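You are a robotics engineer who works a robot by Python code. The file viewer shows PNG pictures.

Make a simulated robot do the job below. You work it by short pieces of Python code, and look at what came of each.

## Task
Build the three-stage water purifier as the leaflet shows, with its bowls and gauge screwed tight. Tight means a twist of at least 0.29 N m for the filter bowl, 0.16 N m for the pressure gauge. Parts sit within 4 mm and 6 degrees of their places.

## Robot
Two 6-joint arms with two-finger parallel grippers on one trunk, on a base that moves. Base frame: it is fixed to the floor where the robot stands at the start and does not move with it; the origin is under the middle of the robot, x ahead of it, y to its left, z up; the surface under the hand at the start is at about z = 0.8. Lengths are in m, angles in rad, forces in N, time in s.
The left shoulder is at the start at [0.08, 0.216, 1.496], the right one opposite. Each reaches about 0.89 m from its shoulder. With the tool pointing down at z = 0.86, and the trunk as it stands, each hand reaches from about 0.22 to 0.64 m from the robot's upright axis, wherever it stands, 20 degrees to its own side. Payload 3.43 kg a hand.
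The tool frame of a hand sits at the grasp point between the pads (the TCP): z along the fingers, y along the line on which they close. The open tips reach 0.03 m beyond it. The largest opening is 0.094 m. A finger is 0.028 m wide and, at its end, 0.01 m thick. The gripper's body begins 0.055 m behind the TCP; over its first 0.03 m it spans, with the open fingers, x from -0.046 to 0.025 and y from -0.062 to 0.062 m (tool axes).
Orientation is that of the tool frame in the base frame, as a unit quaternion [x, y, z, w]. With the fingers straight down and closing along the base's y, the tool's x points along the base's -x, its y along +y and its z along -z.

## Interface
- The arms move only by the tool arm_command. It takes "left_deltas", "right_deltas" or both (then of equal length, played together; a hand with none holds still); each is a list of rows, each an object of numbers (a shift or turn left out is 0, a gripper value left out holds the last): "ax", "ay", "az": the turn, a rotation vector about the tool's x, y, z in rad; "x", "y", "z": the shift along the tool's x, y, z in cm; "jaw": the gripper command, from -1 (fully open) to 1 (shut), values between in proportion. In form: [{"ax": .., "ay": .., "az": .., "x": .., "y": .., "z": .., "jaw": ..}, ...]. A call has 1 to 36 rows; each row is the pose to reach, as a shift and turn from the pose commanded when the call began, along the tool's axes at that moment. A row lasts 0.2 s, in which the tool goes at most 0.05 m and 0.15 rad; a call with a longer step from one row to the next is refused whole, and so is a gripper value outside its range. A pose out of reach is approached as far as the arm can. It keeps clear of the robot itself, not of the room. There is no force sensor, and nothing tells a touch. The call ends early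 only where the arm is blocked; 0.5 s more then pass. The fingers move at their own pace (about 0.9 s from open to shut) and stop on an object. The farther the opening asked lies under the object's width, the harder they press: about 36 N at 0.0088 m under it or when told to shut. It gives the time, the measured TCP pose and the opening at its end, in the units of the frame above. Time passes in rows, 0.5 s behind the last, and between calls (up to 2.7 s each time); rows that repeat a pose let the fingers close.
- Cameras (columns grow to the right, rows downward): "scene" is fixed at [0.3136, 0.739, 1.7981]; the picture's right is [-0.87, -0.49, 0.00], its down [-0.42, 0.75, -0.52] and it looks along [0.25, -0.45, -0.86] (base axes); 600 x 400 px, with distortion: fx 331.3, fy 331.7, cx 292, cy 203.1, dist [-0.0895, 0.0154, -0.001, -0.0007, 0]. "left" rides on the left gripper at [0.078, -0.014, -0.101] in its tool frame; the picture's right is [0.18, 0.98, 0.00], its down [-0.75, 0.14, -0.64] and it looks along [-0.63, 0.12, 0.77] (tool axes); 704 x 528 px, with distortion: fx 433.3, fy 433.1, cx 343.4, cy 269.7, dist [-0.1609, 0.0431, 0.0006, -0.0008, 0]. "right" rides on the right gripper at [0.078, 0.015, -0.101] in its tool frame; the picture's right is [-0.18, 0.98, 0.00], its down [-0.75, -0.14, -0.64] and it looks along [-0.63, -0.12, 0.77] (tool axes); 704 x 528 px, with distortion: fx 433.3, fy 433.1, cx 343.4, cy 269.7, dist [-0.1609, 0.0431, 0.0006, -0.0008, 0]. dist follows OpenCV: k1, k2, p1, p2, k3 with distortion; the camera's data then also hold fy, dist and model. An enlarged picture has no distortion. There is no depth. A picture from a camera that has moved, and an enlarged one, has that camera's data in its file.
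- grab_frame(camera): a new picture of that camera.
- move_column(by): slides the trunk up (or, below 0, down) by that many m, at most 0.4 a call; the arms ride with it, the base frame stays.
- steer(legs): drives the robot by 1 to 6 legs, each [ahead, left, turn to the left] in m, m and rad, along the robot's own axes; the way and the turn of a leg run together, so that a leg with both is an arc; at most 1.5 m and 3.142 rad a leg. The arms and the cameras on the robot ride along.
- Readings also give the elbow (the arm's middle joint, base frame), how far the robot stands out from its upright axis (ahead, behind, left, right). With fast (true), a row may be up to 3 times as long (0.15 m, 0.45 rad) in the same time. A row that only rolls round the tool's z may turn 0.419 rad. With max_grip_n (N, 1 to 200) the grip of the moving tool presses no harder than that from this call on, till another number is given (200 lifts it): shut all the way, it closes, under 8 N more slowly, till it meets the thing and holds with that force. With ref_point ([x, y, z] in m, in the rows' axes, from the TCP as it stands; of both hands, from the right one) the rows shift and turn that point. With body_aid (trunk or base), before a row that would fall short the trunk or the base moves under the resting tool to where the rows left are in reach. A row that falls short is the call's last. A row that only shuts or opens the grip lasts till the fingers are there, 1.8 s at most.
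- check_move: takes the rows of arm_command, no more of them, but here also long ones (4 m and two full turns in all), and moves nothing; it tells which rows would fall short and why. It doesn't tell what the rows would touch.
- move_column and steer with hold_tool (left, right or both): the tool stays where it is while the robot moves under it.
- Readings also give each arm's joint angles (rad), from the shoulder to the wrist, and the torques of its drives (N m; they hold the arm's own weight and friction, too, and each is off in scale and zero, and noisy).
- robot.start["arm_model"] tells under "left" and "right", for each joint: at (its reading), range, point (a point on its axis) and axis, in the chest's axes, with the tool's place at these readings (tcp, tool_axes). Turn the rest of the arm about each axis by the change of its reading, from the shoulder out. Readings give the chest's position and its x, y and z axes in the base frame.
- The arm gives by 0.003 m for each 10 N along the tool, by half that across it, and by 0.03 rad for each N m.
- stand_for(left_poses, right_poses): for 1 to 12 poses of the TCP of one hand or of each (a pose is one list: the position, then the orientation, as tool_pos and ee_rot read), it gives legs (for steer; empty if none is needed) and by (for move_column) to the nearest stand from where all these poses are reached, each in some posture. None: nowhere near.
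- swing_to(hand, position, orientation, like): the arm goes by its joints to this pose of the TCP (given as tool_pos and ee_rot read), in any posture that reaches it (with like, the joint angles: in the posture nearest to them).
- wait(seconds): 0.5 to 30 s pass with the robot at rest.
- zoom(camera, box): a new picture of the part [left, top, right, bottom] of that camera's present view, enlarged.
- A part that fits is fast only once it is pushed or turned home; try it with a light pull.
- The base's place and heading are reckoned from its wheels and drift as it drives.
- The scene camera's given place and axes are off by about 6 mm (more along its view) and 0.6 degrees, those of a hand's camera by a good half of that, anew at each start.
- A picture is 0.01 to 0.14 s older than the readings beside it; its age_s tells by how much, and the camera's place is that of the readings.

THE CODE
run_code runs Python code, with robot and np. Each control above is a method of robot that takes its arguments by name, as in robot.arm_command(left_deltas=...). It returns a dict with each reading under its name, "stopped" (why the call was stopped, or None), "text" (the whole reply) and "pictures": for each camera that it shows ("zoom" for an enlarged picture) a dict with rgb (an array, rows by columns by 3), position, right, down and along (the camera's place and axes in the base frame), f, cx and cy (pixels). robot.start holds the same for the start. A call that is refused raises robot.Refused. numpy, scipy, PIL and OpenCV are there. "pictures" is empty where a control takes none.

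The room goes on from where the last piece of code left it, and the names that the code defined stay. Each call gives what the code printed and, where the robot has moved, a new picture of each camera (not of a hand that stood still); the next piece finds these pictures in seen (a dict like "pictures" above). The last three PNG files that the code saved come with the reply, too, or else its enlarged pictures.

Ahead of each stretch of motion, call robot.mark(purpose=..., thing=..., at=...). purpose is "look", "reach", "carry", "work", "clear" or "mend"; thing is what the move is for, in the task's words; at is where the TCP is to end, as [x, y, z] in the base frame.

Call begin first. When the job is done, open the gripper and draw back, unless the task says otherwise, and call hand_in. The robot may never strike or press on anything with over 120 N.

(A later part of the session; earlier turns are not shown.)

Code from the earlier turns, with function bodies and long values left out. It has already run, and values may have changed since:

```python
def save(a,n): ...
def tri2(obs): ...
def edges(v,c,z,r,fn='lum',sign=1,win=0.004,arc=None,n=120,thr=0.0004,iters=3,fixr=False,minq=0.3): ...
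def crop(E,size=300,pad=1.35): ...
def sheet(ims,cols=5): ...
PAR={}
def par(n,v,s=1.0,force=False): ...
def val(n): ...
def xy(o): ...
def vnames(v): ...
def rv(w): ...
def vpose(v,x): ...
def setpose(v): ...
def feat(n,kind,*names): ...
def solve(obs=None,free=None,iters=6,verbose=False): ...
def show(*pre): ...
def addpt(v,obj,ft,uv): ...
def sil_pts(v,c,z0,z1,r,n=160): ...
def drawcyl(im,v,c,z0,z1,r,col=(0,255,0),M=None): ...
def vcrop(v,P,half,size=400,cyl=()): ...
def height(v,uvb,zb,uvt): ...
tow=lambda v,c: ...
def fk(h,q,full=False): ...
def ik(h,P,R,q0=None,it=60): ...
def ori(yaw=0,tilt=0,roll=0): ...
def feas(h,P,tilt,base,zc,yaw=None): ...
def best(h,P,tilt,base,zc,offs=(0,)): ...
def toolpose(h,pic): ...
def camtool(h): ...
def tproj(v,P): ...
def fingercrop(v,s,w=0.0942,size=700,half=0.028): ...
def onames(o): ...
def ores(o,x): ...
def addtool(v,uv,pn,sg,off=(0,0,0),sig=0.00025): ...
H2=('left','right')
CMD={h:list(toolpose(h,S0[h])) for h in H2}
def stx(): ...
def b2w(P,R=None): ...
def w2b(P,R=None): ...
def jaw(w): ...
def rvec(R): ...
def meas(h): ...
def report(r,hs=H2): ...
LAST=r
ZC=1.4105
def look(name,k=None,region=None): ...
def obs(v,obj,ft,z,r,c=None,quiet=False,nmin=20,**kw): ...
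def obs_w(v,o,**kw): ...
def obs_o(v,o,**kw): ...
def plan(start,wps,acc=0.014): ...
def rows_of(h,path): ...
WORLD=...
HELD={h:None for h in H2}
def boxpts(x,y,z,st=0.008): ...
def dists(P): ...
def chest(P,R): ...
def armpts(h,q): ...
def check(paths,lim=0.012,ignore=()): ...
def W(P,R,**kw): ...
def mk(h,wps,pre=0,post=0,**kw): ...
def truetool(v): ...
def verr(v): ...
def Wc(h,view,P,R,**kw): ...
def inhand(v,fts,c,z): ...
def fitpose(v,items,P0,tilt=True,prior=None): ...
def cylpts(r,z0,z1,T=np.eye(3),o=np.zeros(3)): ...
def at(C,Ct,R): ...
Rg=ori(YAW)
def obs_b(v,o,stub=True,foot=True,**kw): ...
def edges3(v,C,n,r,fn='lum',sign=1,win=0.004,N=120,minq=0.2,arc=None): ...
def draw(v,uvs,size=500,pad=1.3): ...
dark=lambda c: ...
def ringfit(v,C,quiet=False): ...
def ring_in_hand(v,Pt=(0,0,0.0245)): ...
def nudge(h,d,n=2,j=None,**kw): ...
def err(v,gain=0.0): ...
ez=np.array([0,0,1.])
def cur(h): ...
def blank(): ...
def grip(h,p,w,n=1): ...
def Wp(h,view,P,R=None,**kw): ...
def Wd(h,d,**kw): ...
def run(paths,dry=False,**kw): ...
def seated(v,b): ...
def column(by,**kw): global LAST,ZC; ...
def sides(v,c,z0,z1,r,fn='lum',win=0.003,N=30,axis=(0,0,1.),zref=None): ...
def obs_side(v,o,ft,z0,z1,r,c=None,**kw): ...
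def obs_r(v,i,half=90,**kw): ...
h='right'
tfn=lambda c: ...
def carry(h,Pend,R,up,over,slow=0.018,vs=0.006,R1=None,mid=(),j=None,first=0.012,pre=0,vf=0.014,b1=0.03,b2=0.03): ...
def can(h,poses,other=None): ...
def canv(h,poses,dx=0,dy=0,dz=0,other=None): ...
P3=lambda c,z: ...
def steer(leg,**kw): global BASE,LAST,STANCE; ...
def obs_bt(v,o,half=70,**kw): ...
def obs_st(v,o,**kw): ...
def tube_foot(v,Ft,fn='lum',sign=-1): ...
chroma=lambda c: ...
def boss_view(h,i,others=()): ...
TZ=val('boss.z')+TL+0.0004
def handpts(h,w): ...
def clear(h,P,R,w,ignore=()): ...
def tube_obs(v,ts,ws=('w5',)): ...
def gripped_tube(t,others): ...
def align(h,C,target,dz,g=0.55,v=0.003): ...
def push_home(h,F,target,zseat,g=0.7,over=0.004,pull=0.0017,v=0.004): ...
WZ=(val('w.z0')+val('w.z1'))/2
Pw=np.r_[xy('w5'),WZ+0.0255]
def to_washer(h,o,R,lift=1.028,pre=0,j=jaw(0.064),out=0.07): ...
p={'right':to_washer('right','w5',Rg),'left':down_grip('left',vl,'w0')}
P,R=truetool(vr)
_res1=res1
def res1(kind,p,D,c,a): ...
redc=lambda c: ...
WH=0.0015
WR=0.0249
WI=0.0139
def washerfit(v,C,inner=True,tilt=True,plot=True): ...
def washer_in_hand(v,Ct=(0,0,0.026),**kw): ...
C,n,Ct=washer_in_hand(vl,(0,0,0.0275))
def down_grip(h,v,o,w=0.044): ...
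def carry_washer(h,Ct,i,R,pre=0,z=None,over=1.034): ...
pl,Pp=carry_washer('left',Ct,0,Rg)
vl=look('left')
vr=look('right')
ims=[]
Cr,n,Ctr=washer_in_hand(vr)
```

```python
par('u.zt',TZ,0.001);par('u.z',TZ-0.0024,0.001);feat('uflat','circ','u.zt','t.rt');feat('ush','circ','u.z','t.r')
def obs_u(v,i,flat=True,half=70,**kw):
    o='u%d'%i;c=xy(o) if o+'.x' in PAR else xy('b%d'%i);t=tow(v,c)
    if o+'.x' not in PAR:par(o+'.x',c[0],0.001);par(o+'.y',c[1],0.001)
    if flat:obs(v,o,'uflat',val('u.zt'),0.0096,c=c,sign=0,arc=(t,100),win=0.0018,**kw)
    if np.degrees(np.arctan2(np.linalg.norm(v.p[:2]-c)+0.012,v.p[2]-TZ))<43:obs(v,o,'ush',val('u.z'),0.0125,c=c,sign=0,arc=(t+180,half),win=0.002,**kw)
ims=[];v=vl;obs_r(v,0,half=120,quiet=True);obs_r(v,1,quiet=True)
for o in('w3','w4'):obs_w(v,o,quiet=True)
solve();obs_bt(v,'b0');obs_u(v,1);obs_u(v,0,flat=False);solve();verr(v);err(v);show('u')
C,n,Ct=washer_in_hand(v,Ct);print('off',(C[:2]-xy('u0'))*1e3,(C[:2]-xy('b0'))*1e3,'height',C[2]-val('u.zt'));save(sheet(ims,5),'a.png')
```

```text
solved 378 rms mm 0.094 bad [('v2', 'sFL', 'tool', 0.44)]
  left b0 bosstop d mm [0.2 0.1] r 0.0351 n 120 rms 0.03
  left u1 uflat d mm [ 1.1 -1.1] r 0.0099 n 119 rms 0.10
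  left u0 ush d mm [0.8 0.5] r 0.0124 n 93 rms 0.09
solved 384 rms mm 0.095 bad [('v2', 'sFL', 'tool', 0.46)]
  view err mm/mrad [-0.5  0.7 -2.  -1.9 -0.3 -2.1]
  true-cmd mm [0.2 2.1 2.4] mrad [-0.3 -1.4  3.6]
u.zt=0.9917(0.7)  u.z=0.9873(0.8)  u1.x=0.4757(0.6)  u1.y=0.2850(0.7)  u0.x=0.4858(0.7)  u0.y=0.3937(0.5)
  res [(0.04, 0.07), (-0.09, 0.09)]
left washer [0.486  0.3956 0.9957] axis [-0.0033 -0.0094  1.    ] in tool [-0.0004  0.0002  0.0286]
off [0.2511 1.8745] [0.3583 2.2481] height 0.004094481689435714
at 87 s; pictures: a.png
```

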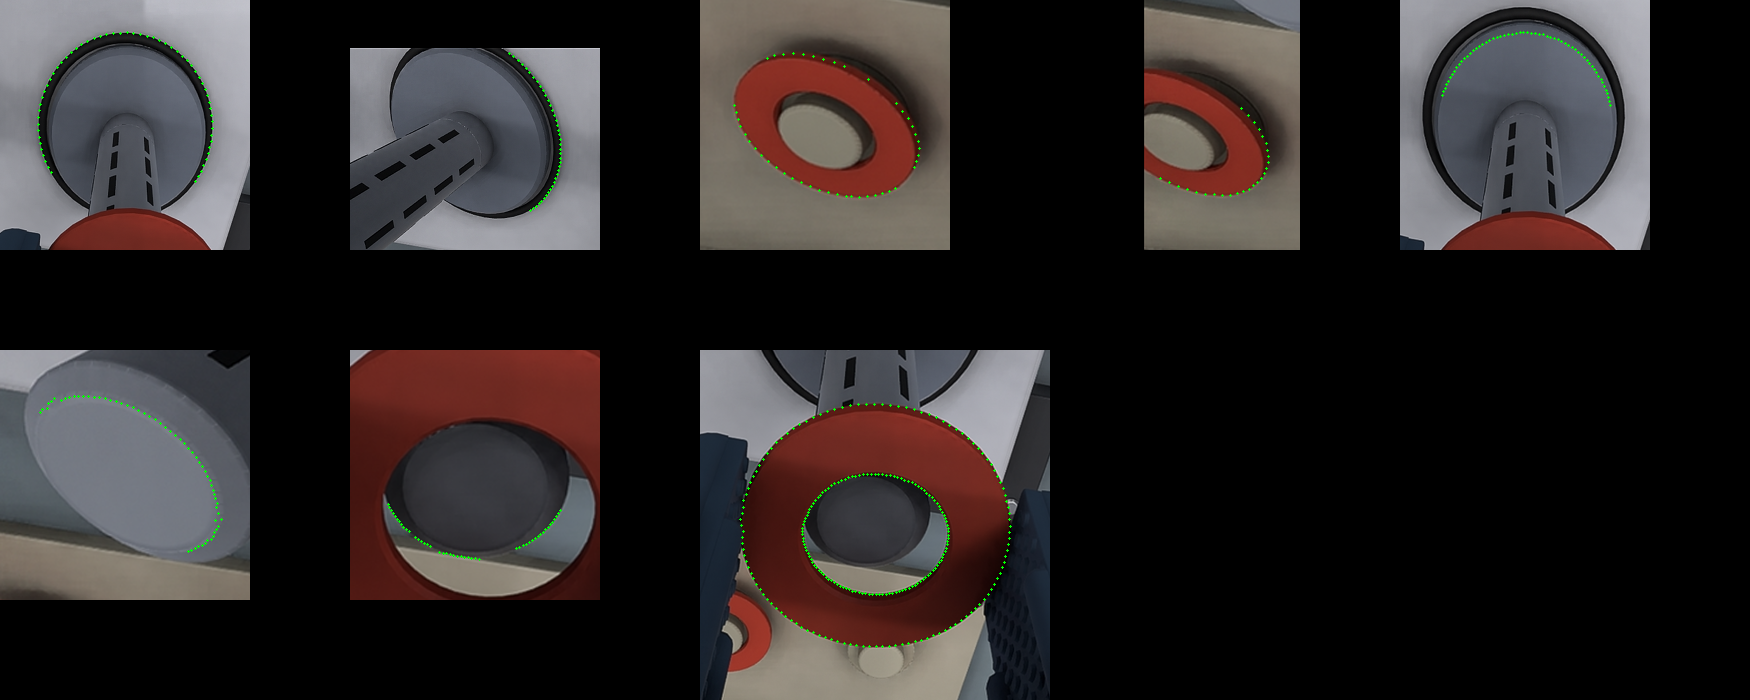

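```python
TZ=0.9905
for i in range(3):WORLD['tube%d'%i]=(*xy('b%d'%i),0.0125,0.8,TZ)
def thread(h,v,C,i,g=0.75,ztcp=None):
    d=np.r_[(xy('b%d'%i)-C[:2])*g,0];dz=(ztcp or TZ-0.046)-truetool(v)[0][2]
    return mk(h,[Wd(h,d-0.002*ez,v=0.002,blend=0.001),Wd(h,d-0.010*ez,v=0.004),Wd(h,d+dz*ez,v=0.012)])
pl=thread('left',vl,C,0);pr,Pp=carry_washer('right',Ctr,2,Rg)
r=run({'left':pl,'right':pr})
vl=look('left');vr=look('right');ims=[]
obs_r(vl,0,half=60,quiet=True);obs_r(vl,1,quiet=True);obs_r(vr,2,half=120,quiet=True);obs_r(vr,1,quiet=True);solve();obs_bt(vr,'b2');obs_u(vr,2,flat=False);solve();err(vl);err(vr)
C,n,Ct=washer_in_hand(vl,Ct,inner=False);print('off',(C[:2]-xy('b0'))*1e3)
Cr,n,Ctr=washer_in_hand(vr,Ctr);print('off',(Cr[:2]-xy('u2'))*1e3,(Cr[:2]-xy('b2'))*1e3,'height',Cr[2]-TZ);save(sheet(ims,5),'a.png')
```

```text
left 17 rows; joint margin (0.063, 5, 0) near: {'finger-tube0': (np.float64(10.2), 4), 'held-tube0': (np.float64(10.8), 4), 'body-tube0': (np.float64(6.6), 9)}
  right 17 rows; joint margin (0.019, 5, 12) near: {'finger-tube2': (np.float64(11.6), 16)}
t 91.1 stopped None chest [0.1195 0.1997 1.5066]
  left cam-pose [0.4875 0.3964 0.9429] -cmd mm [0.3 1.7 0.8] mrad [ 0.3 -3.6  3.6] | read-cam [-1.3  0.5 -0.8] [ 1.6  1.5 -0.2] w 0.049
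     q [-0.08  -0.185  0.     1.885 -0.002 -1.698 -0.012] tau [ 1.26  3.69  0.14  5.47 -0.17 -0.82  0.02]
  right cam-pose [0.4673 0.1785 1.0218] -cmd mm [-0.9  0.8  0.8] mrad [ 1.8 -2.4  1.6] | read-cam [ 1.9  0.4 -0.7] [0.2 2.3 1.8] w 0.049
     q [-0.614 -0.045  0.     1.998  0.002 -1.951  0.709] tau [-0.15  8.56 -0.66  8.52  0.1   0.03 -0.08]
solved 396 rms mm 0.094 bad [('v2', 'sFL', 'tool', 0.45)]
  right b2 bosstop d mm [ 0. -0.] r 0.0350 n 114 rms 0.04
  right u2 ush d mm [-0.4  0.1] r 0.0123 n 113 rms 0.05
solved 398 rms mm 0.094 bad [('v2', 'sFL', 'tool', 0.45)]
  true-cmd mm [0.3 1.8 0.6] mrad [ 0.7 -3.5  2.7]
  true-cmd mm [-0.1  0.7  0.8] mrad [ 1.7 -3.2  0.9]
  res [(0.01, 0.04)]
left washer [0.486  0.3937 0.9143] axis [-0.3399  0.0193  0.9403] in tool [-0.0004  0.0002  0.0284]
off [0.2912 0.3235]
  res [(0.05, 0.1), (-0.01, 0.06)]
right washer [0.4671 0.1747 0.9951] axis [-0.0216 -0.0163  0.9996] in tool [-0.0014 -0.0005  0.0268]
off [0.6217 0.6431] [0.3158 0.6942] height 0.00457592132384832
at 91 s; pictures: scene, right, left, a.png
```

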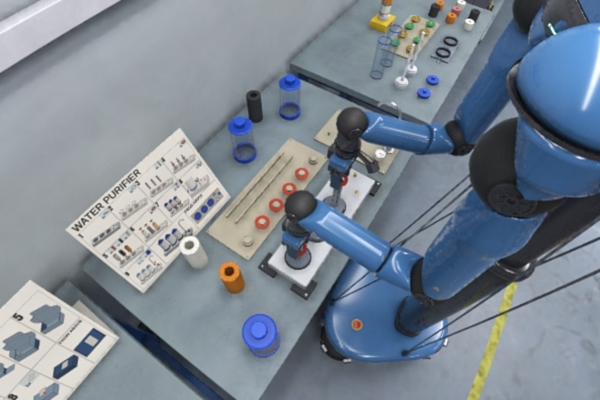

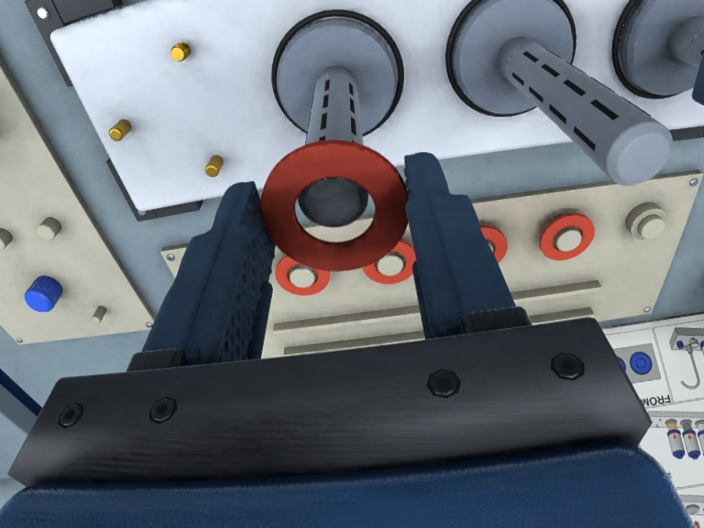

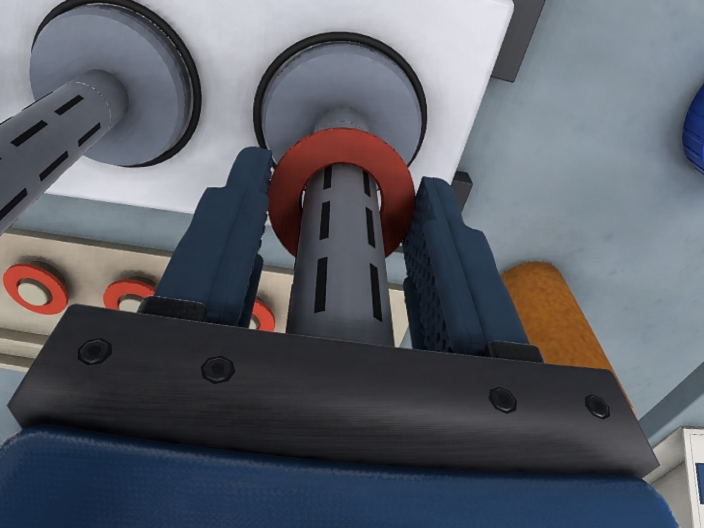

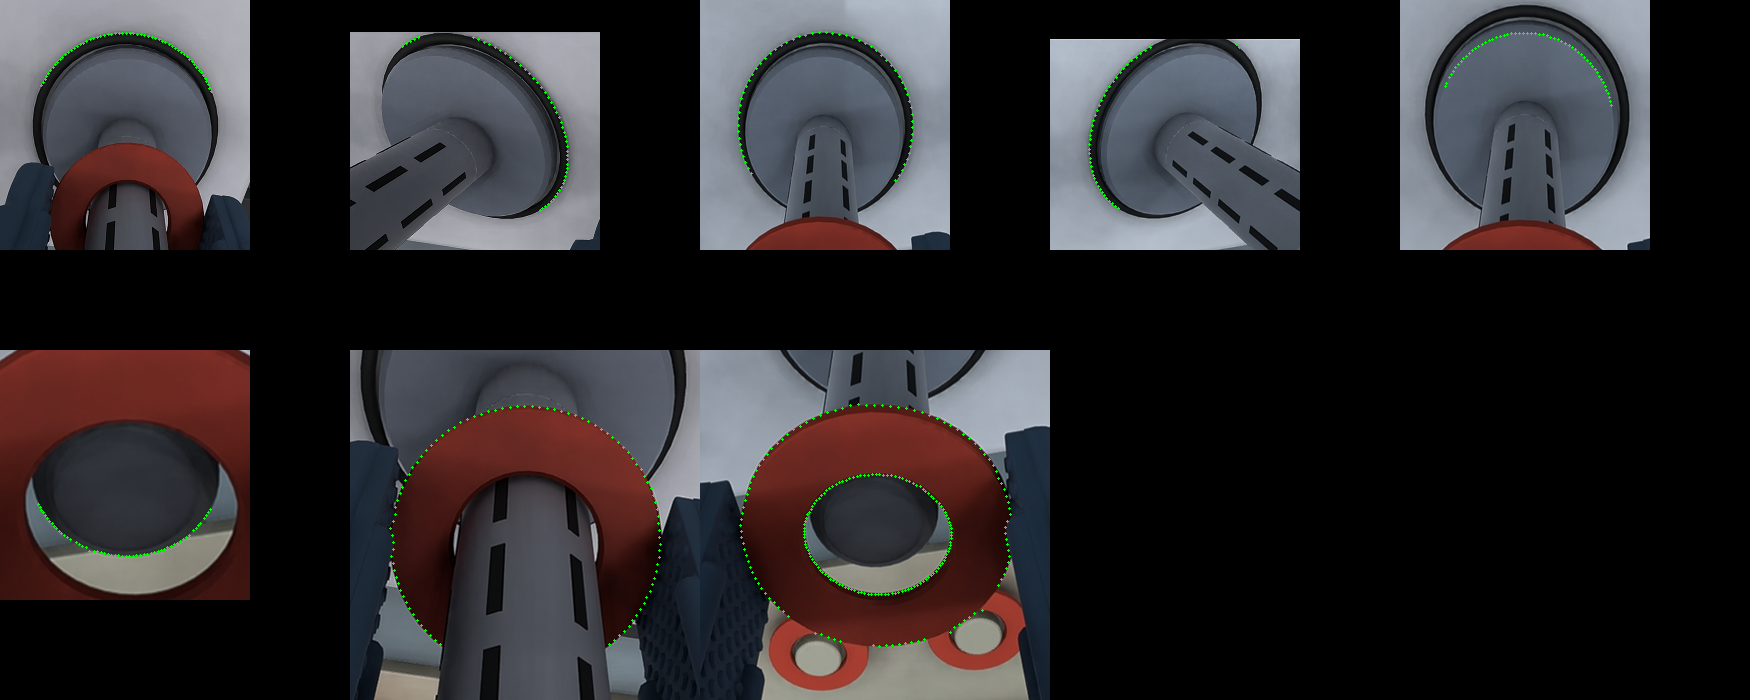

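```python
robot.mark(purpose='clear',thing='first lower washer',at=(CMD['left'][0]+[0,0,0.085]).tolist())
r=run({'left':[(CMD['left'][0],CMD['left'][1],jaw(0.064))]*2});HELD['left']=None
vl=look('left');ims=[];obs_r(vl,0,half=90,quiet=True);obs_r(vl,1,quiet=True);solve();err(vl)
def seat_check(v,i,z):
    c=xy('b%d'%i);e=edges(v,c,z,0.0252,fn=redc,sign=1,arc=(tow(v,c),100),win=0.004);ims.append(crop(e,350));print('washer',i,'as if seated: off',np.round((e['c']-c)*1e3,1),'r %.4f n %d rms %.2f'%(e['r'],e['n'],e['rms']*1e3))
ims=[];seat_check(vl,0,val('boss.z')+0.001);save(sheet(ims),'a.png')
```

```text
left 2 rows; joint margin (0.312, 5, 0) near: {'body-tube0': (np.float64(6.6), 0), 'held-tube0': (np.float64(10.9), 0)}
t 92.1 stopped None chest [0.119  0.1999 1.5066]
  left cam-pose [0.4859 0.3966 0.9421] -cmd mm [-1.3  1.9  0. ] mrad [ 2.4 -2.3 -4.1] | read-cam [-0.5  0.7 -1. ] [-2.5  0.3 -0.5] w 0.0639
     q [-0.079 -0.187  0.     1.885 -0.002 -1.696 -0.021] tau [ 0.91  6.77  0.06  6.32 -0.13 -0.03 -0.07]
solved 404 rms mm 0.094 bad [('v2', 'sFL', 'tool', 0.45)]
  true-cmd mm [-1.3  2.1  0.2] mrad [ 2.7 -2.3 -5.1]
washer 0 as if seated: off [0.6 0.7] r 0.0251 n 120 rms 0.09
at 92 s; pictures: scene, left, a.png
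```

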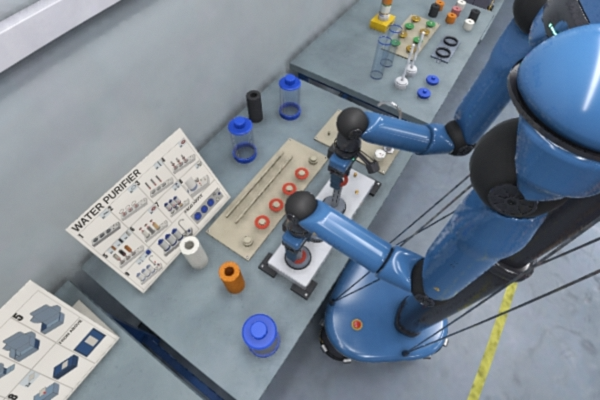

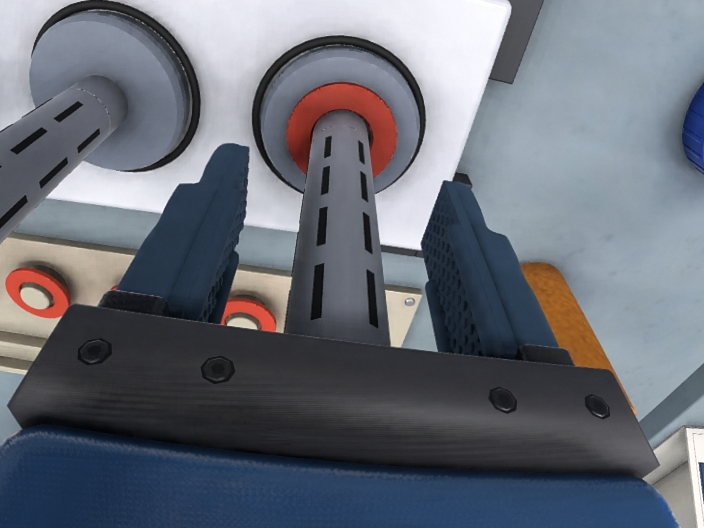

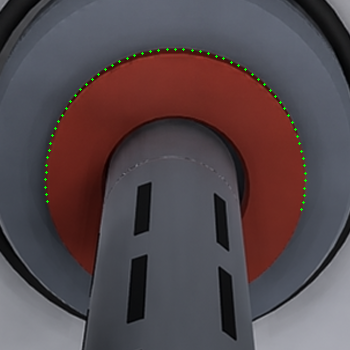

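```python
CMD['left'][0]=CMD['left'][0]+[0,0.0013,0.001]
def off_to_washer(h,o,R,pre=0):
    P0,Q0=cur(h);Pw=np.r_[xy(o),WZ+0.0255];fw=-Q0[:,0]
    return mk(h,[W(P0+0.02*ez+0.005*fw,Q0,blend=0.015),W(P0+0.022*ez+0.07*fw,Q0,blend=0.03),W(Pw+0.085*ez,R,blend=0.04),W(Pw+0.034*ez,R),W(Pw+0.017*ez,R,v=0.006)],pre=pre)
robot.mark(purpose='carry',thing='lower washer, right tube',at=w2b(np.r_[xy('b2'),TZ-0.046]).tolist())
r=run({'left':off_to_washer('left','w1',Rg),'right':thread('right',vr,Cr,2)})
vl=look('left');vr=look('right');ims=[];obs_w(vl,'w1');obs_w(vl,'w2');obs_r(vr,2,half=60,quiet=True);obs_r(vr,1,quiet=True);solve();err(vl,0.3);err(vr)
ims=[];Cr,n,Ctr=washer_in_hand(vr,Ctr,inner=False);P,R=truetool(vl);print('washer in left tool',R.T@(np.r_[xy('w1'),WZ]-P));save(sheet(ims),'a.png')
```

```text
left 12 rows; joint margin (0.242, 5, 1) near: {'finger-w1': (np.float64(9.5), 11)}
  right 12 rows; joint margin (0.066, 5, 0) near: {'finger-tube2': (np.float64(11.9), 1), 'held-tube2': (np.float64(12.0), 1), 'body-tube2': (np.float64(8.2), 9)}
t 94.8 stopped None chest [0.1192 0.1999 1.5066]
  left cam-pose [0.6551 0.3365 0.8614] -cmd mm [ 1.7 -0.7 -1.3] mrad [ 0.7 -4.1 -3.7] | read-cam [-2.3  0.9 -0.4] [-0.8  2.1 -1.1] w 0.0639
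     q [-0.185  0.367  0.     0.955 -0.002 -1.319  0.086] tau [ 0.64 15.7   0.2   6.01 -0.1  -0.09 -0.01]
  right cam-pose [0.4667 0.1772 0.9441] -cmd mm [-1.3  0.1  0.4] mrad [ 2.7 -0.8  2.7] | read-cam [ 0.3 -0.4 -0.6] [-0.8  0.7  0.6] w 0.049
     q [-0.613 -0.08   0.     1.787  0.002 -1.705  0.707] tau [-0.32  8.97 -0.87  8.65  0.13 -0.05 -0.12]
  left w1 wout d mm [2.1 0.7] r 0.0255 n 110 rms 0.20
  left w2 wout d mm [2.  0.7] r 0.0258 n 84 rms 0.20
solved 416 rms mm 0.093 bad [('v2', 'sFL', 'tool', 0.44)]
  true-cmd mm [ 0.1 -1.4 -1.3] mrad [ 0.8 -2.8 -3.8]
  true-cmd mm [-0.3 -0.1  0.2] mrad [ 2.7 -1.7  0.6]
  res [(-0.0, 0.08)]
right washer [0.4667 0.1732 0.9167] axis [-0.1283 -0.0173  0.9916] in tool [-0.0015 -0.0006  0.0271]
washer in left tool [0.0002 0.0014 0.0412]
at 95 s; pictures: scene, right, left, a.png
```

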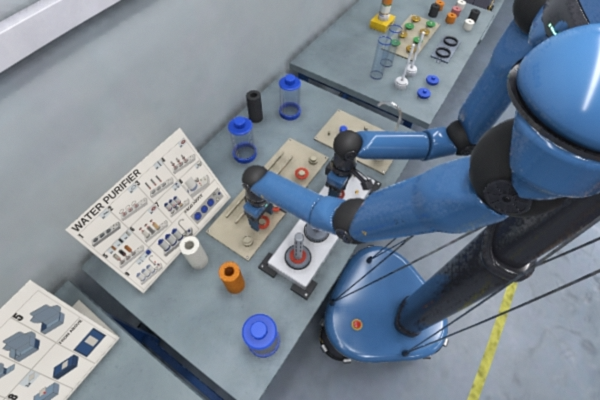

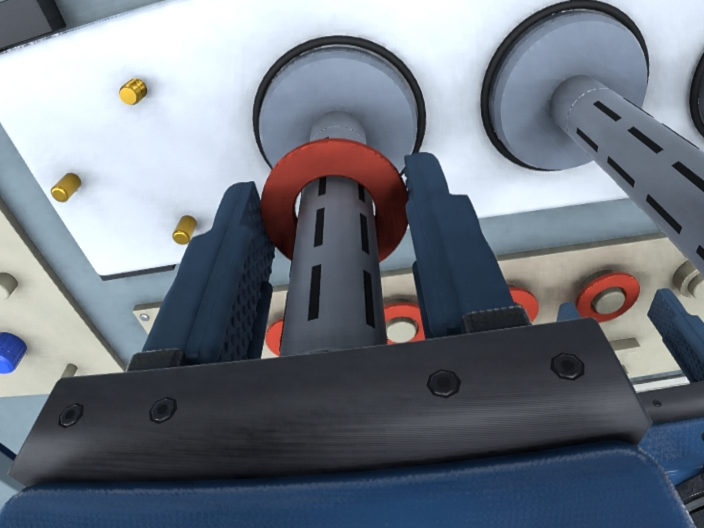

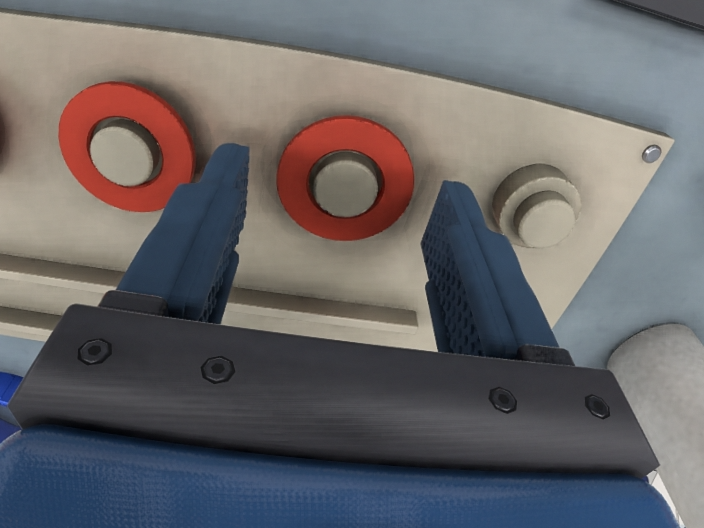

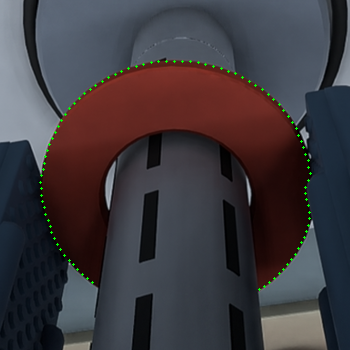

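```python
robot.mark(purpose='reach',thing='lower washer, middle tube',at=w2b(np.r_[xy('w1'),WZ+0.025]).tolist())
r=run({'left':down_grip('left',vl,'w1'),'right':[(CMD['right'][0],CMD['right'][1],jaw(0.064))]*2});HELD['right']=None
vl=look('left');vr=look('right');ims=[];obs_w(vl,'w2');obs_r(vr,2,half=90,quiet=True);obs_r(vr,1,quiet=True);solve();err(vl);err(vr)
ims=[];seat_check(vr,2,val('boss.z')+0.001);C,n,Ct=washer_in_hand(vl);vSp=vr;save(sheet(ims),'a.png')
CH=0.122;CZ=val('tab.z')+CH;print(val('tab.z'),val('c.zc'))
for yw in(-25,-18,-10):
    R=ori(yw,28);P=np.r_[xy('black'),CZ-0.028];print(yw,clear('right',P,R,0.08,('black',)),ik('right',*chest(*w2b(P+0.22*ez,R)))[0])
```

```text
left 4 rows; joint margin (0.496, 3, 3) near: {'finger-w2': (np.float64(9.4), 2), 'finger-table': (np.float64(9.9), 2)}
  right 4 rows; joint margin (0.304, 5, 3) near: {'body-tube2': (np.float64(8.2), 0), 'held-tube2': (np.float64(11.9), 0)}
t 96.6 stopped None chest [0.1189 0.1999 1.5066]
  left cam-pose [0.6539 0.3383 0.8452] -cmd mm [ 0.5  0.5 -0.7] mrad [-0.4 -0.5 -2.5] | read-cam [-1.6  0.5  0.4] [ 0.  -0.6 -1.2] w 0.0489
     q [-0.18   0.393  0.     0.857 -0.002 -1.25   0.08 ] tau [ 0.34 16.91  0.34  5.49  0.    0.06 -0.14]
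  right cam-pose [0.4667 0.1772 0.9439] -cmd mm [-1.3  0.1  0.2] mrad [ 2.8 -0.7  2.7] | read-cam [ 0.4 -0.4 -0.6] [-0.8  0.6  0.6] w 0.0642
     q [-0.611 -0.08   0.     1.785  0.002 -1.705  0.705] tau [ 0.03  9.01 -0.29  8.2   0.09  0.01 -0.14]
  left w2 wout d mm [ 1.4 -0.3] r 0.0253 n 82 rms 0.10
solved 428 rms mm 0.093 bad [('v2', 'sFL', 'tool', 0.43)]
  true-cmd mm [-0.2  0.1 -0.6] mrad [-0.6 -0.2 -2.8]
  true-cmd mm [-0.2 -0.1  0. ] mrad [ 2.7 -1.7  1. ]
washer 2 as if seated: off [1.2 0.3] r 0.0251 n 120 rms 0.09
  res [(0.09, 0.21), (-0.12, 0.33)]
left washer [0.652  0.3345 0.8196] axis [-0.023  -0.031   0.9993] in tool [-0.0008  0.0001  0.0257]
0.7995445150653202 0.9211772263798199
-25 [(31.2, 'bowlR'), (25.4, 'bowlR'), (55.8, 'bowlM')] [ 0.04    1.2368  0.      0.0371 -0.2499 -0.8344  0.5318]
-18 [(28.8, 'bowlR'), (18.3, 'bowlR'), (74.2, 'bowlM')] [ 0.057   1.0801  0.      0.3693 -0.1499 -0.981   0.321 ]
-10 [(28.6, 'bowlR'), (12.8, 'bowlR'), (64.2, 'bowlR')] [ 0.0774  1.0444  0.      0.4431 -0.0599 -1.0024  0.127 ]
at 97 s; pictures: scene, right, left, a.png
```

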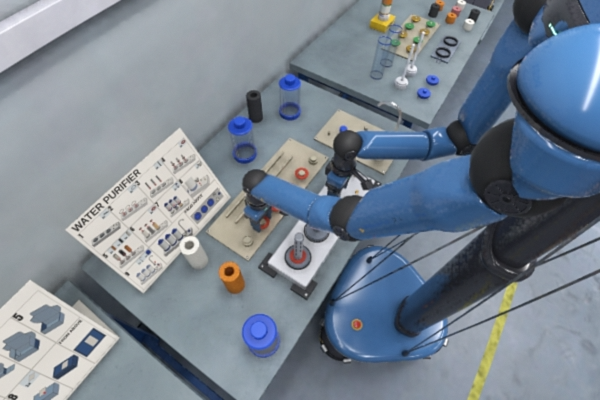

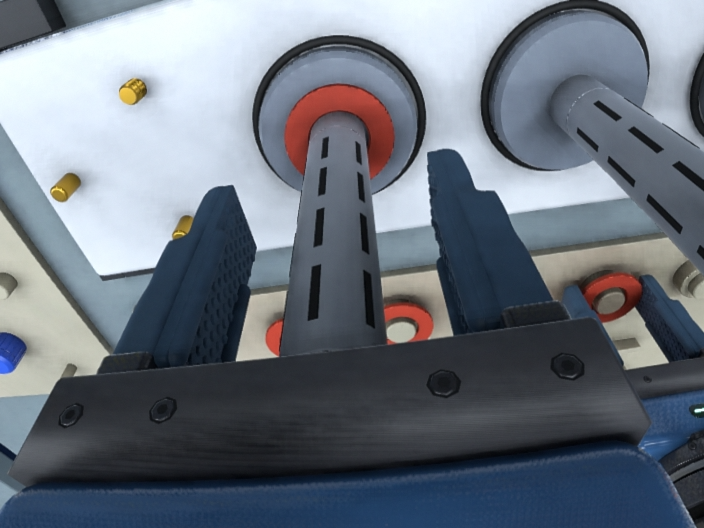

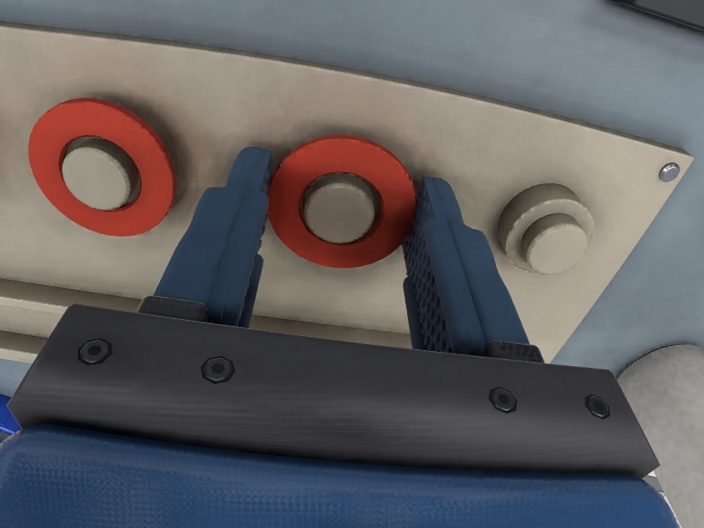

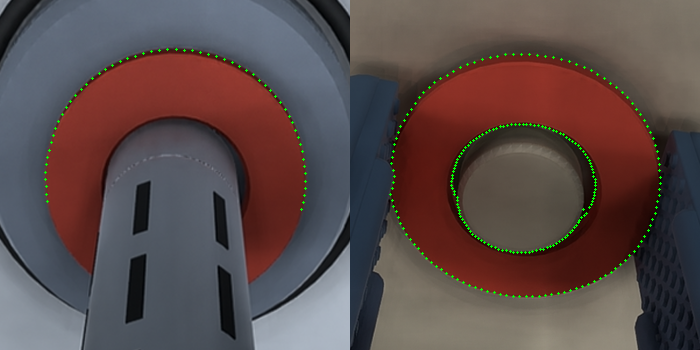

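```python
CZ=val('tab.z')+0.1235;DZ=0.22
Rk=ori(-18,33);Pk=np.r_[xy('black'),CZ-0.027];Pk0=Pk-0.075*Rk[:,2]
print(clear('right',Pk,Rk,0.08,('black',)),clear('right',Pk0,Rk,0.08),ik('right',*chest(*w2b(Pk+DZ*ez,Rk)))[0])
P0,Q0=cur('right');fw=-Q0[:,0]
pr=mk('right',[W(P0+0.02*ez+0.005*fw,Q0,blend=0.015),W(P0+0.022*ez+0.055*fw,Q0,blend=0.02),W([0.62,0.03,1.03],ori(-10,10),blend=0.08,jaw=jaw(0.08)),W(Pk0+DZ*ez,Rk)])
pl,Pp=carry_washer('left',Ct,1,Rg,pre=2,over=1.033)
robot.mark(purpose='carry',thing='lower washer, middle tube',at=w2b(Pp-0.08*ez).tolist())
r=run({'left':pl,'right':pr})
v=vl=look('left');ims=[];obs_r(v,1,half=120,quiet=True);obs_r(v,2,quiet=True);obs_r(v,0,quiet=True);solve();obs_bt(v,'b1');obs_u(v,1,flat=False);solve();err(v)
C,n,Ct=washer_in_hand(v,Ct);print('off',(C[:2]-xy('u1'))*1e3,(C[:2]-xy('b1'))*1e3,'height',C[2]-TZ);save(sheet(ims,6),'a.png')
```

```text
[(27.4, 'bowlR'), (17.7, 'bowlR'), (74.7, 'bowlM')] [(19.5, 'black'), (23.2, 'bowlR'), (81.9, 'bowlM')] [ 0.0506  0.9456  0.      0.6227 -0.1742 -1.0167  0.3235]
  left 18 rows; joint margin (0.021, 5, 13) near: {'finger-table': (np.float64(9.9), 0), 'finger-tube1': (np.float64(11.9), 17)}
  right 18 rows; joint margin (0.228, 5, 4) near: {}
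t 100.7 stopped None chest [0.1189 0.1999 1.5066]
  left cam-pose [0.4801 0.2865 1.0219] -cmd mm [ 2.5 -0.3  1.1] mrad [-2.4 -1.1  3.6] | read-cam [-2.3  0.4  0.8] [ 2.4  1.1 -0.5] w 0.0489
     q [-0.442 -0.096  0.     2.051  0.003 -1.955  0.353] tau [ 0.18  8.04  0.1   5.99 -0.14  0.04 -0.01]
  right cam-pose [ 0.9008 -0.059   1.1809] -cmd mm [-1.1  2.   1.9] mrad [-0.2 -0.6  3.7] | read-cam [ 0.1  0.9 -1.5] [ 1.6 -0.6 -1.5] w 0.0799
     q [ 0.03   0.785  0.     1.141 -0.159 -1.372  0.278] tau [-0.32 25.02 -0.47  9.32 -0.02  0.67 -0.05]
solved 434 rms mm 0.092 bad [('v2', 'sFL', 'tool', 0.42)]
  left b1 bosstop d mm [ 0.1 -0. ] r 0.0350 n 120 rms 0.04
  left u1 ush d mm [ 0.9 -1.2] r 0.0123 n 93 rms 0.14
solved 434 rms mm 0.093 bad [('v2', 'sFL', 'tool', 0.42)]
  true-cmd mm [ 1.6 -0.3  1.5] mrad [-3.6 -0.7  2.6]
  res [(0.04, 0.09), (-0.06, 0.06)]
left washer [0.4776 0.2836 0.9966] axis [-0.0072 -0.0345  0.9994] in tool [-0.0008  0.0002  0.0257]
off [ 1.4534 -0.5533] [ 1.6214 -0.3358] height 0.006077112817517549
at 101 s; pictures: scene, right, left
```

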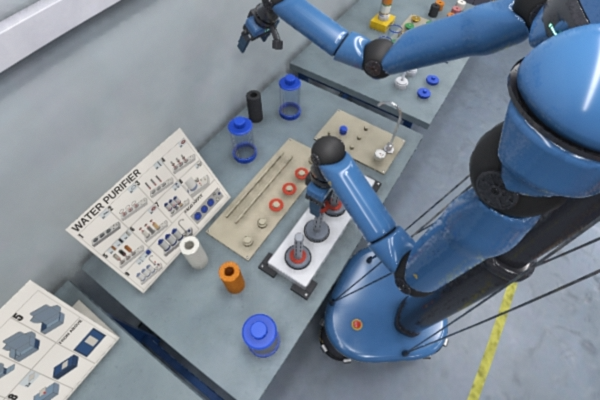

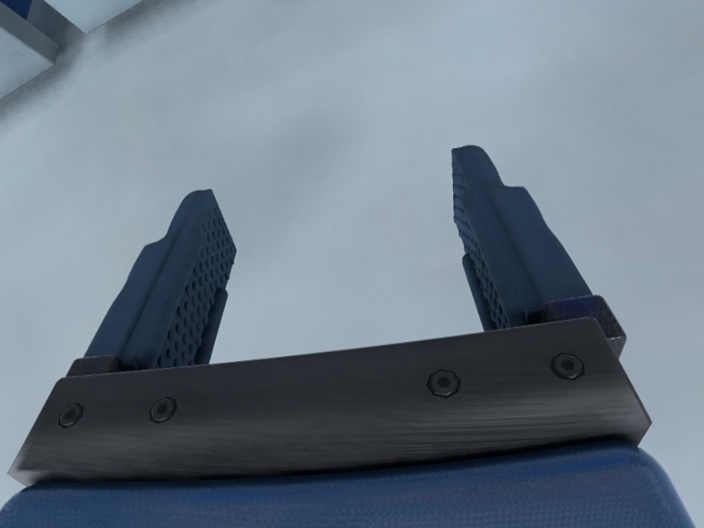

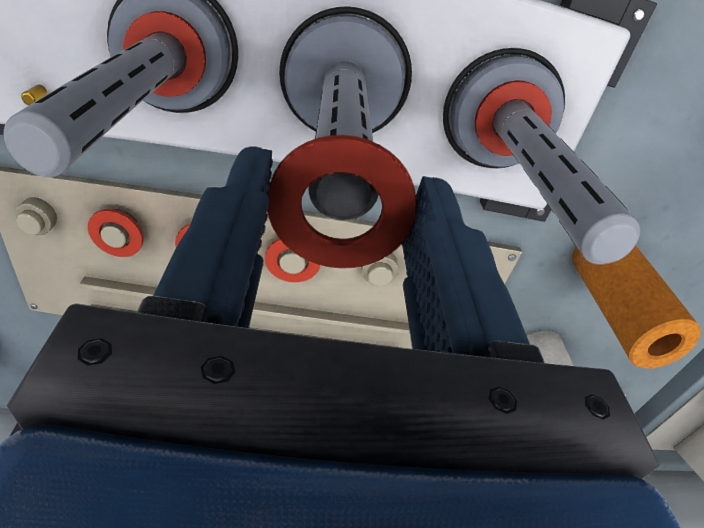

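```python
h='left';r=run({h:thread(h,vl,C,1,g=0.45)})
v=look(h);ims=[];obs_r(v,1,half=60,quiet=True);obs_r(v,0,half=60,quiet=True);solve();err(v);ims=[]
C,n,Ct=washer_in_hand(v,Ct,inner=False);off=C[:2]-xy('b1');print('off',off*1e3)
if np.linalg.norm(off)<0.003 and C[2]<0.93:
    robot.mark(purpose='clear',thing='lower washer, middle tube',at=(CMD[h][0]+[0.07,0,0.02]).tolist())
    r=run({h:[(CMD[h][0],CMD[h][1],jaw(0.064))]*2},quiet=True);HELD[h]=None
    v=look(h);k0=len(ims);obs_r(v,1,half=90,quiet=True);obs_r(v,0,half=60,quiet=True);solve();err(v);del ims[k0:];seat_check(v,1,val('boss.z')+0.001)
save(sheet(ims),'a.png')
```

```text
left 10 rows; joint margin (0.066, 5, 0) near: {'finger-tube1': (np.float64(11.8), 1), 'held-tube1': (np.float64(11.6), 1), 'body-tube1': (np.float64(7.5), 9)}
t 103.1 stopped None chest [0.1192 0.1995 1.5066]
  left cam-pose [0.4776 0.2863 0.9436] -cmd mm [ 0.7 -0.6  0.6] mrad [-5.4 -2.6  3.5] | read-cam [-1.1  1.5  0.2] [ 3.4  2.7 -0.4] w 0.0489
     q [-0.436 -0.134  0.     1.841  0.003 -1.705  0.346] tau [ 1.18  6.65 -0.08  6.   -0.51 -0.53 -0.14]
solved 440 rms mm 0.093 bad [('v2', 'sFL', 'tool', 0.42)]
  true-cmd mm [1.1 1.  1. ] mrad [-3.6 -3.   3. ]
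  res [(0.01, 0.05)]
left washer [0.4765 0.2852 0.9179] axis [-0.055  -0.0317  0.998 ] in tool [-0.0009  0.0002  0.0261]
off [0.515  1.2449]
solved 446 rms mm 0.092 bad [('v2', 'sFL', 'tool', 0.43)]
  true-cmd mm [1.1 1.4 1.3] mrad [-3.6 -2.3  3. ]
washer 1 as if seated: off [-0.7  0.2] r 0.0251 n 120 rms 0.08
at 104 s; pictures: scene, left, a.png
```

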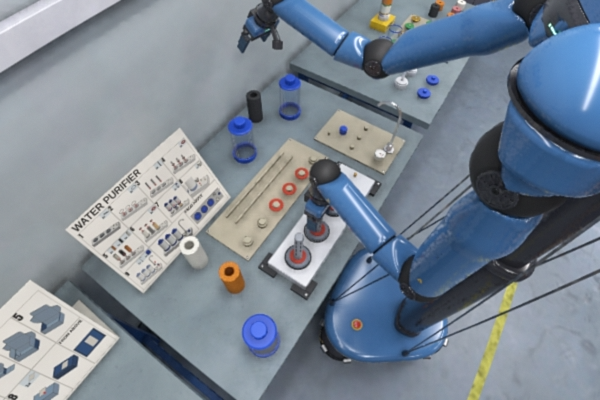

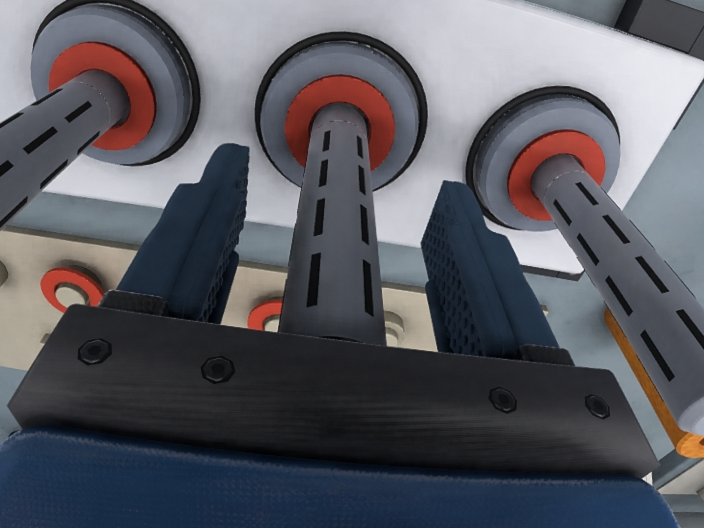

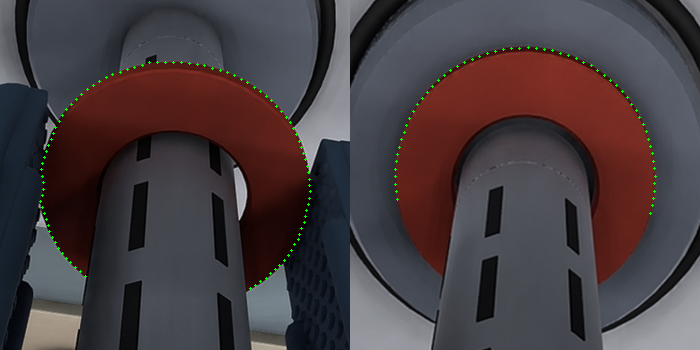

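```python
h='left';err(v,0.4)
for o in('orange','white','black'):WORLD[o]=(*xy(o),0.029,0.8,CZ)
Ro=ori(15,27);Po=np.r_[xy('orange'),CZ-0.029];Po0=Po-0.078*Ro[:,2]
P0,Q0=cur(h);fw=-Q0[:,0]
pl=mk(h,[W(P0+0.02*ez+0.005*fw,Q0,blend=0.015),W(P0+0.03*ez+0.07*fw,Q0,blend=0.03),W([0.60,0.42,1.0],ori(5,10),blend=0.07,jaw=jaw(0.08)),W(Po0+0.015*ez,Ro,blend=0.015),W(Po0,Ro,v=0.01)])
check({h:pl})
# the same poses with the trunk down
z0=ZC;ZC=z0-DZ;sv={k:list(CMD[k]) for k in H2};svl=LAST
CMD['left']=list(w2b(Po0,Ro));CMD['right'][0]=CMD['right'][0]-DZ*ez
LAST=dict(LAST);LAST['left_joint angles']=ik('left',*chest(*CMD['left']))[0]
check({'left':mk('left',[W(Po,Ro,jaw=jaw(0.08))]),'right':mk('right',[W(Pk,Rk)])},lim=0.03);print(LAST['left_joint angles'])
ZC=z0;CMD.update(sv);LAST=svl
print(canv('left',[(P0+0.03*ez+0.07*fw+DZ*0*ez,Q0),([0.6,0.5,1.0],Ro),(Po0+DZ*ez,Ro),(Po+DZ*ez,Ro)]))
blank()
```

```text
true-cmd mm [1.1 1.4 1.3] mrad [-3.6 -2.3  3. ]
  left 13 rows; joint margin (0.228, 5, 2) near: {}
  left 5 rows; joint margin (0.088, 5, 0) near: {'finger-orange': (np.float64(11.0), 4), 'body-orange': (np.float64(16.1), 4)}
  right 5 rows; joint margin (0.27, 3, 4) near: {'finger-bowlR': (np.float64(21.6), 0), 'finger-black': (np.float64(10.8), 4), 'body-bowlR': (np.float64(17.5), 3), 'body-black': (np.float64(16.4), 4), 'arm-bowlR': (np.float64(28.7), 4)}
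[ 0.3253  0.1133  0.      2.3078  0.0359 -1.9512 -0.0522]
ok
at 104 s; pictures: scene, a.png
```

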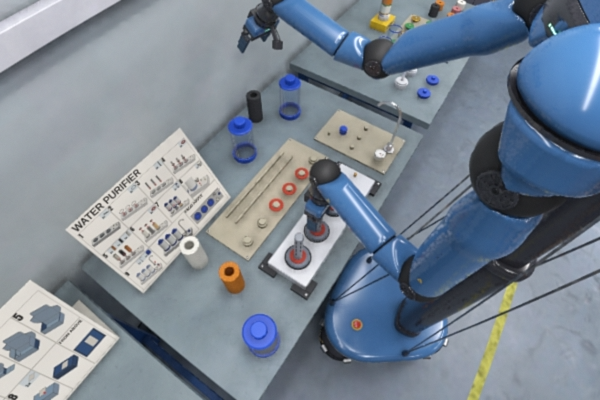

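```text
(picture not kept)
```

```python
robot.mark(purpose='reach',thing='orange cartridge',at=w2b(Po).tolist())
r=run({h:pl})
robot.mark(purpose='reach',thing='black cartridge',at=w2b(Pk).tolist())
r=column(-DZ,hold_tool='left');print(r['text'][:300]);report(r)
vl=look('left');vr=look('right');save(np.vstack([vl.im[:900,:1640],vr.im[:900,:1640]]),'a.png')
```

```text
left 13 rows; joint margin (0.228, 5, 2) near: {}
t 107.2 stopped None chest [0.1193 0.1998 1.5066]
  left cam-pose [0.5842 0.5434 0.9634] -cmd mm [ 0.7 -1.3 -0.1] mrad [ 3.   3.  -3.2] | read-cam [-0.6  0.4  0.5] [-2.2  2.4 -1. ] w 0.08
     q [ 0.323 -0.115  0.     1.815  0.033 -1.232 -0.079] tau [ 0.94  7.74  0.07  6.57 -0.14  0.57 -0.21]
column -0.22 None [-0.618, 0.222]
t: 111.0
left_tool_pos: [0.5838, 0.5437, 0.9641]
left_ee_rot: [-0.126, 0.965, 0.031, 0.229]
left_gripper_width: 0.08
left_joint angles: [0.321, 0.113, 0.0, 2.309, 0.033, -1.955, -0.054]
left_joint torques: [1.01, 10.78, 0.24, 4.75, -0.05, 0.62, -0.01]
left_elbow: [0.2701, 0.4423, 0.9308]
right_tool_
t 111.0 stopped None chest [0.1198 0.2    1.2883]
  left cam-pose [0.5843 0.5433 0.9637] -cmd mm [ 0.7 -1.4  0.2] mrad [ 2.8  3.1 -3.1] | read-cam [-0.5  0.4  0.4] [-2.1  2.2 -1. ] w 0.08
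     q [ 0.321  0.113  0.     2.309  0.033 -1.955 -0.054] tau [ 1.01 10.78  0.24  4.75 -0.05  0.62 -0.01]
  right cam-pose [ 0.9007 -0.0603  0.9597] -cmd mm [-1.1  0.7  0.7] mrad [-0.2 -1.9  3.8] | read-cam [0.3 1.  0.4] [ 1.7  0.7 -1.5] w 0.0799
     q [ 0.03   0.784  0.     1.14  -0.159 -1.368  0.278] tau [-0.12 24.86 -0.65  8.94 -0.05  0.74 -0.07]
at 111 s; pictures: scene, right, left, a.png
```

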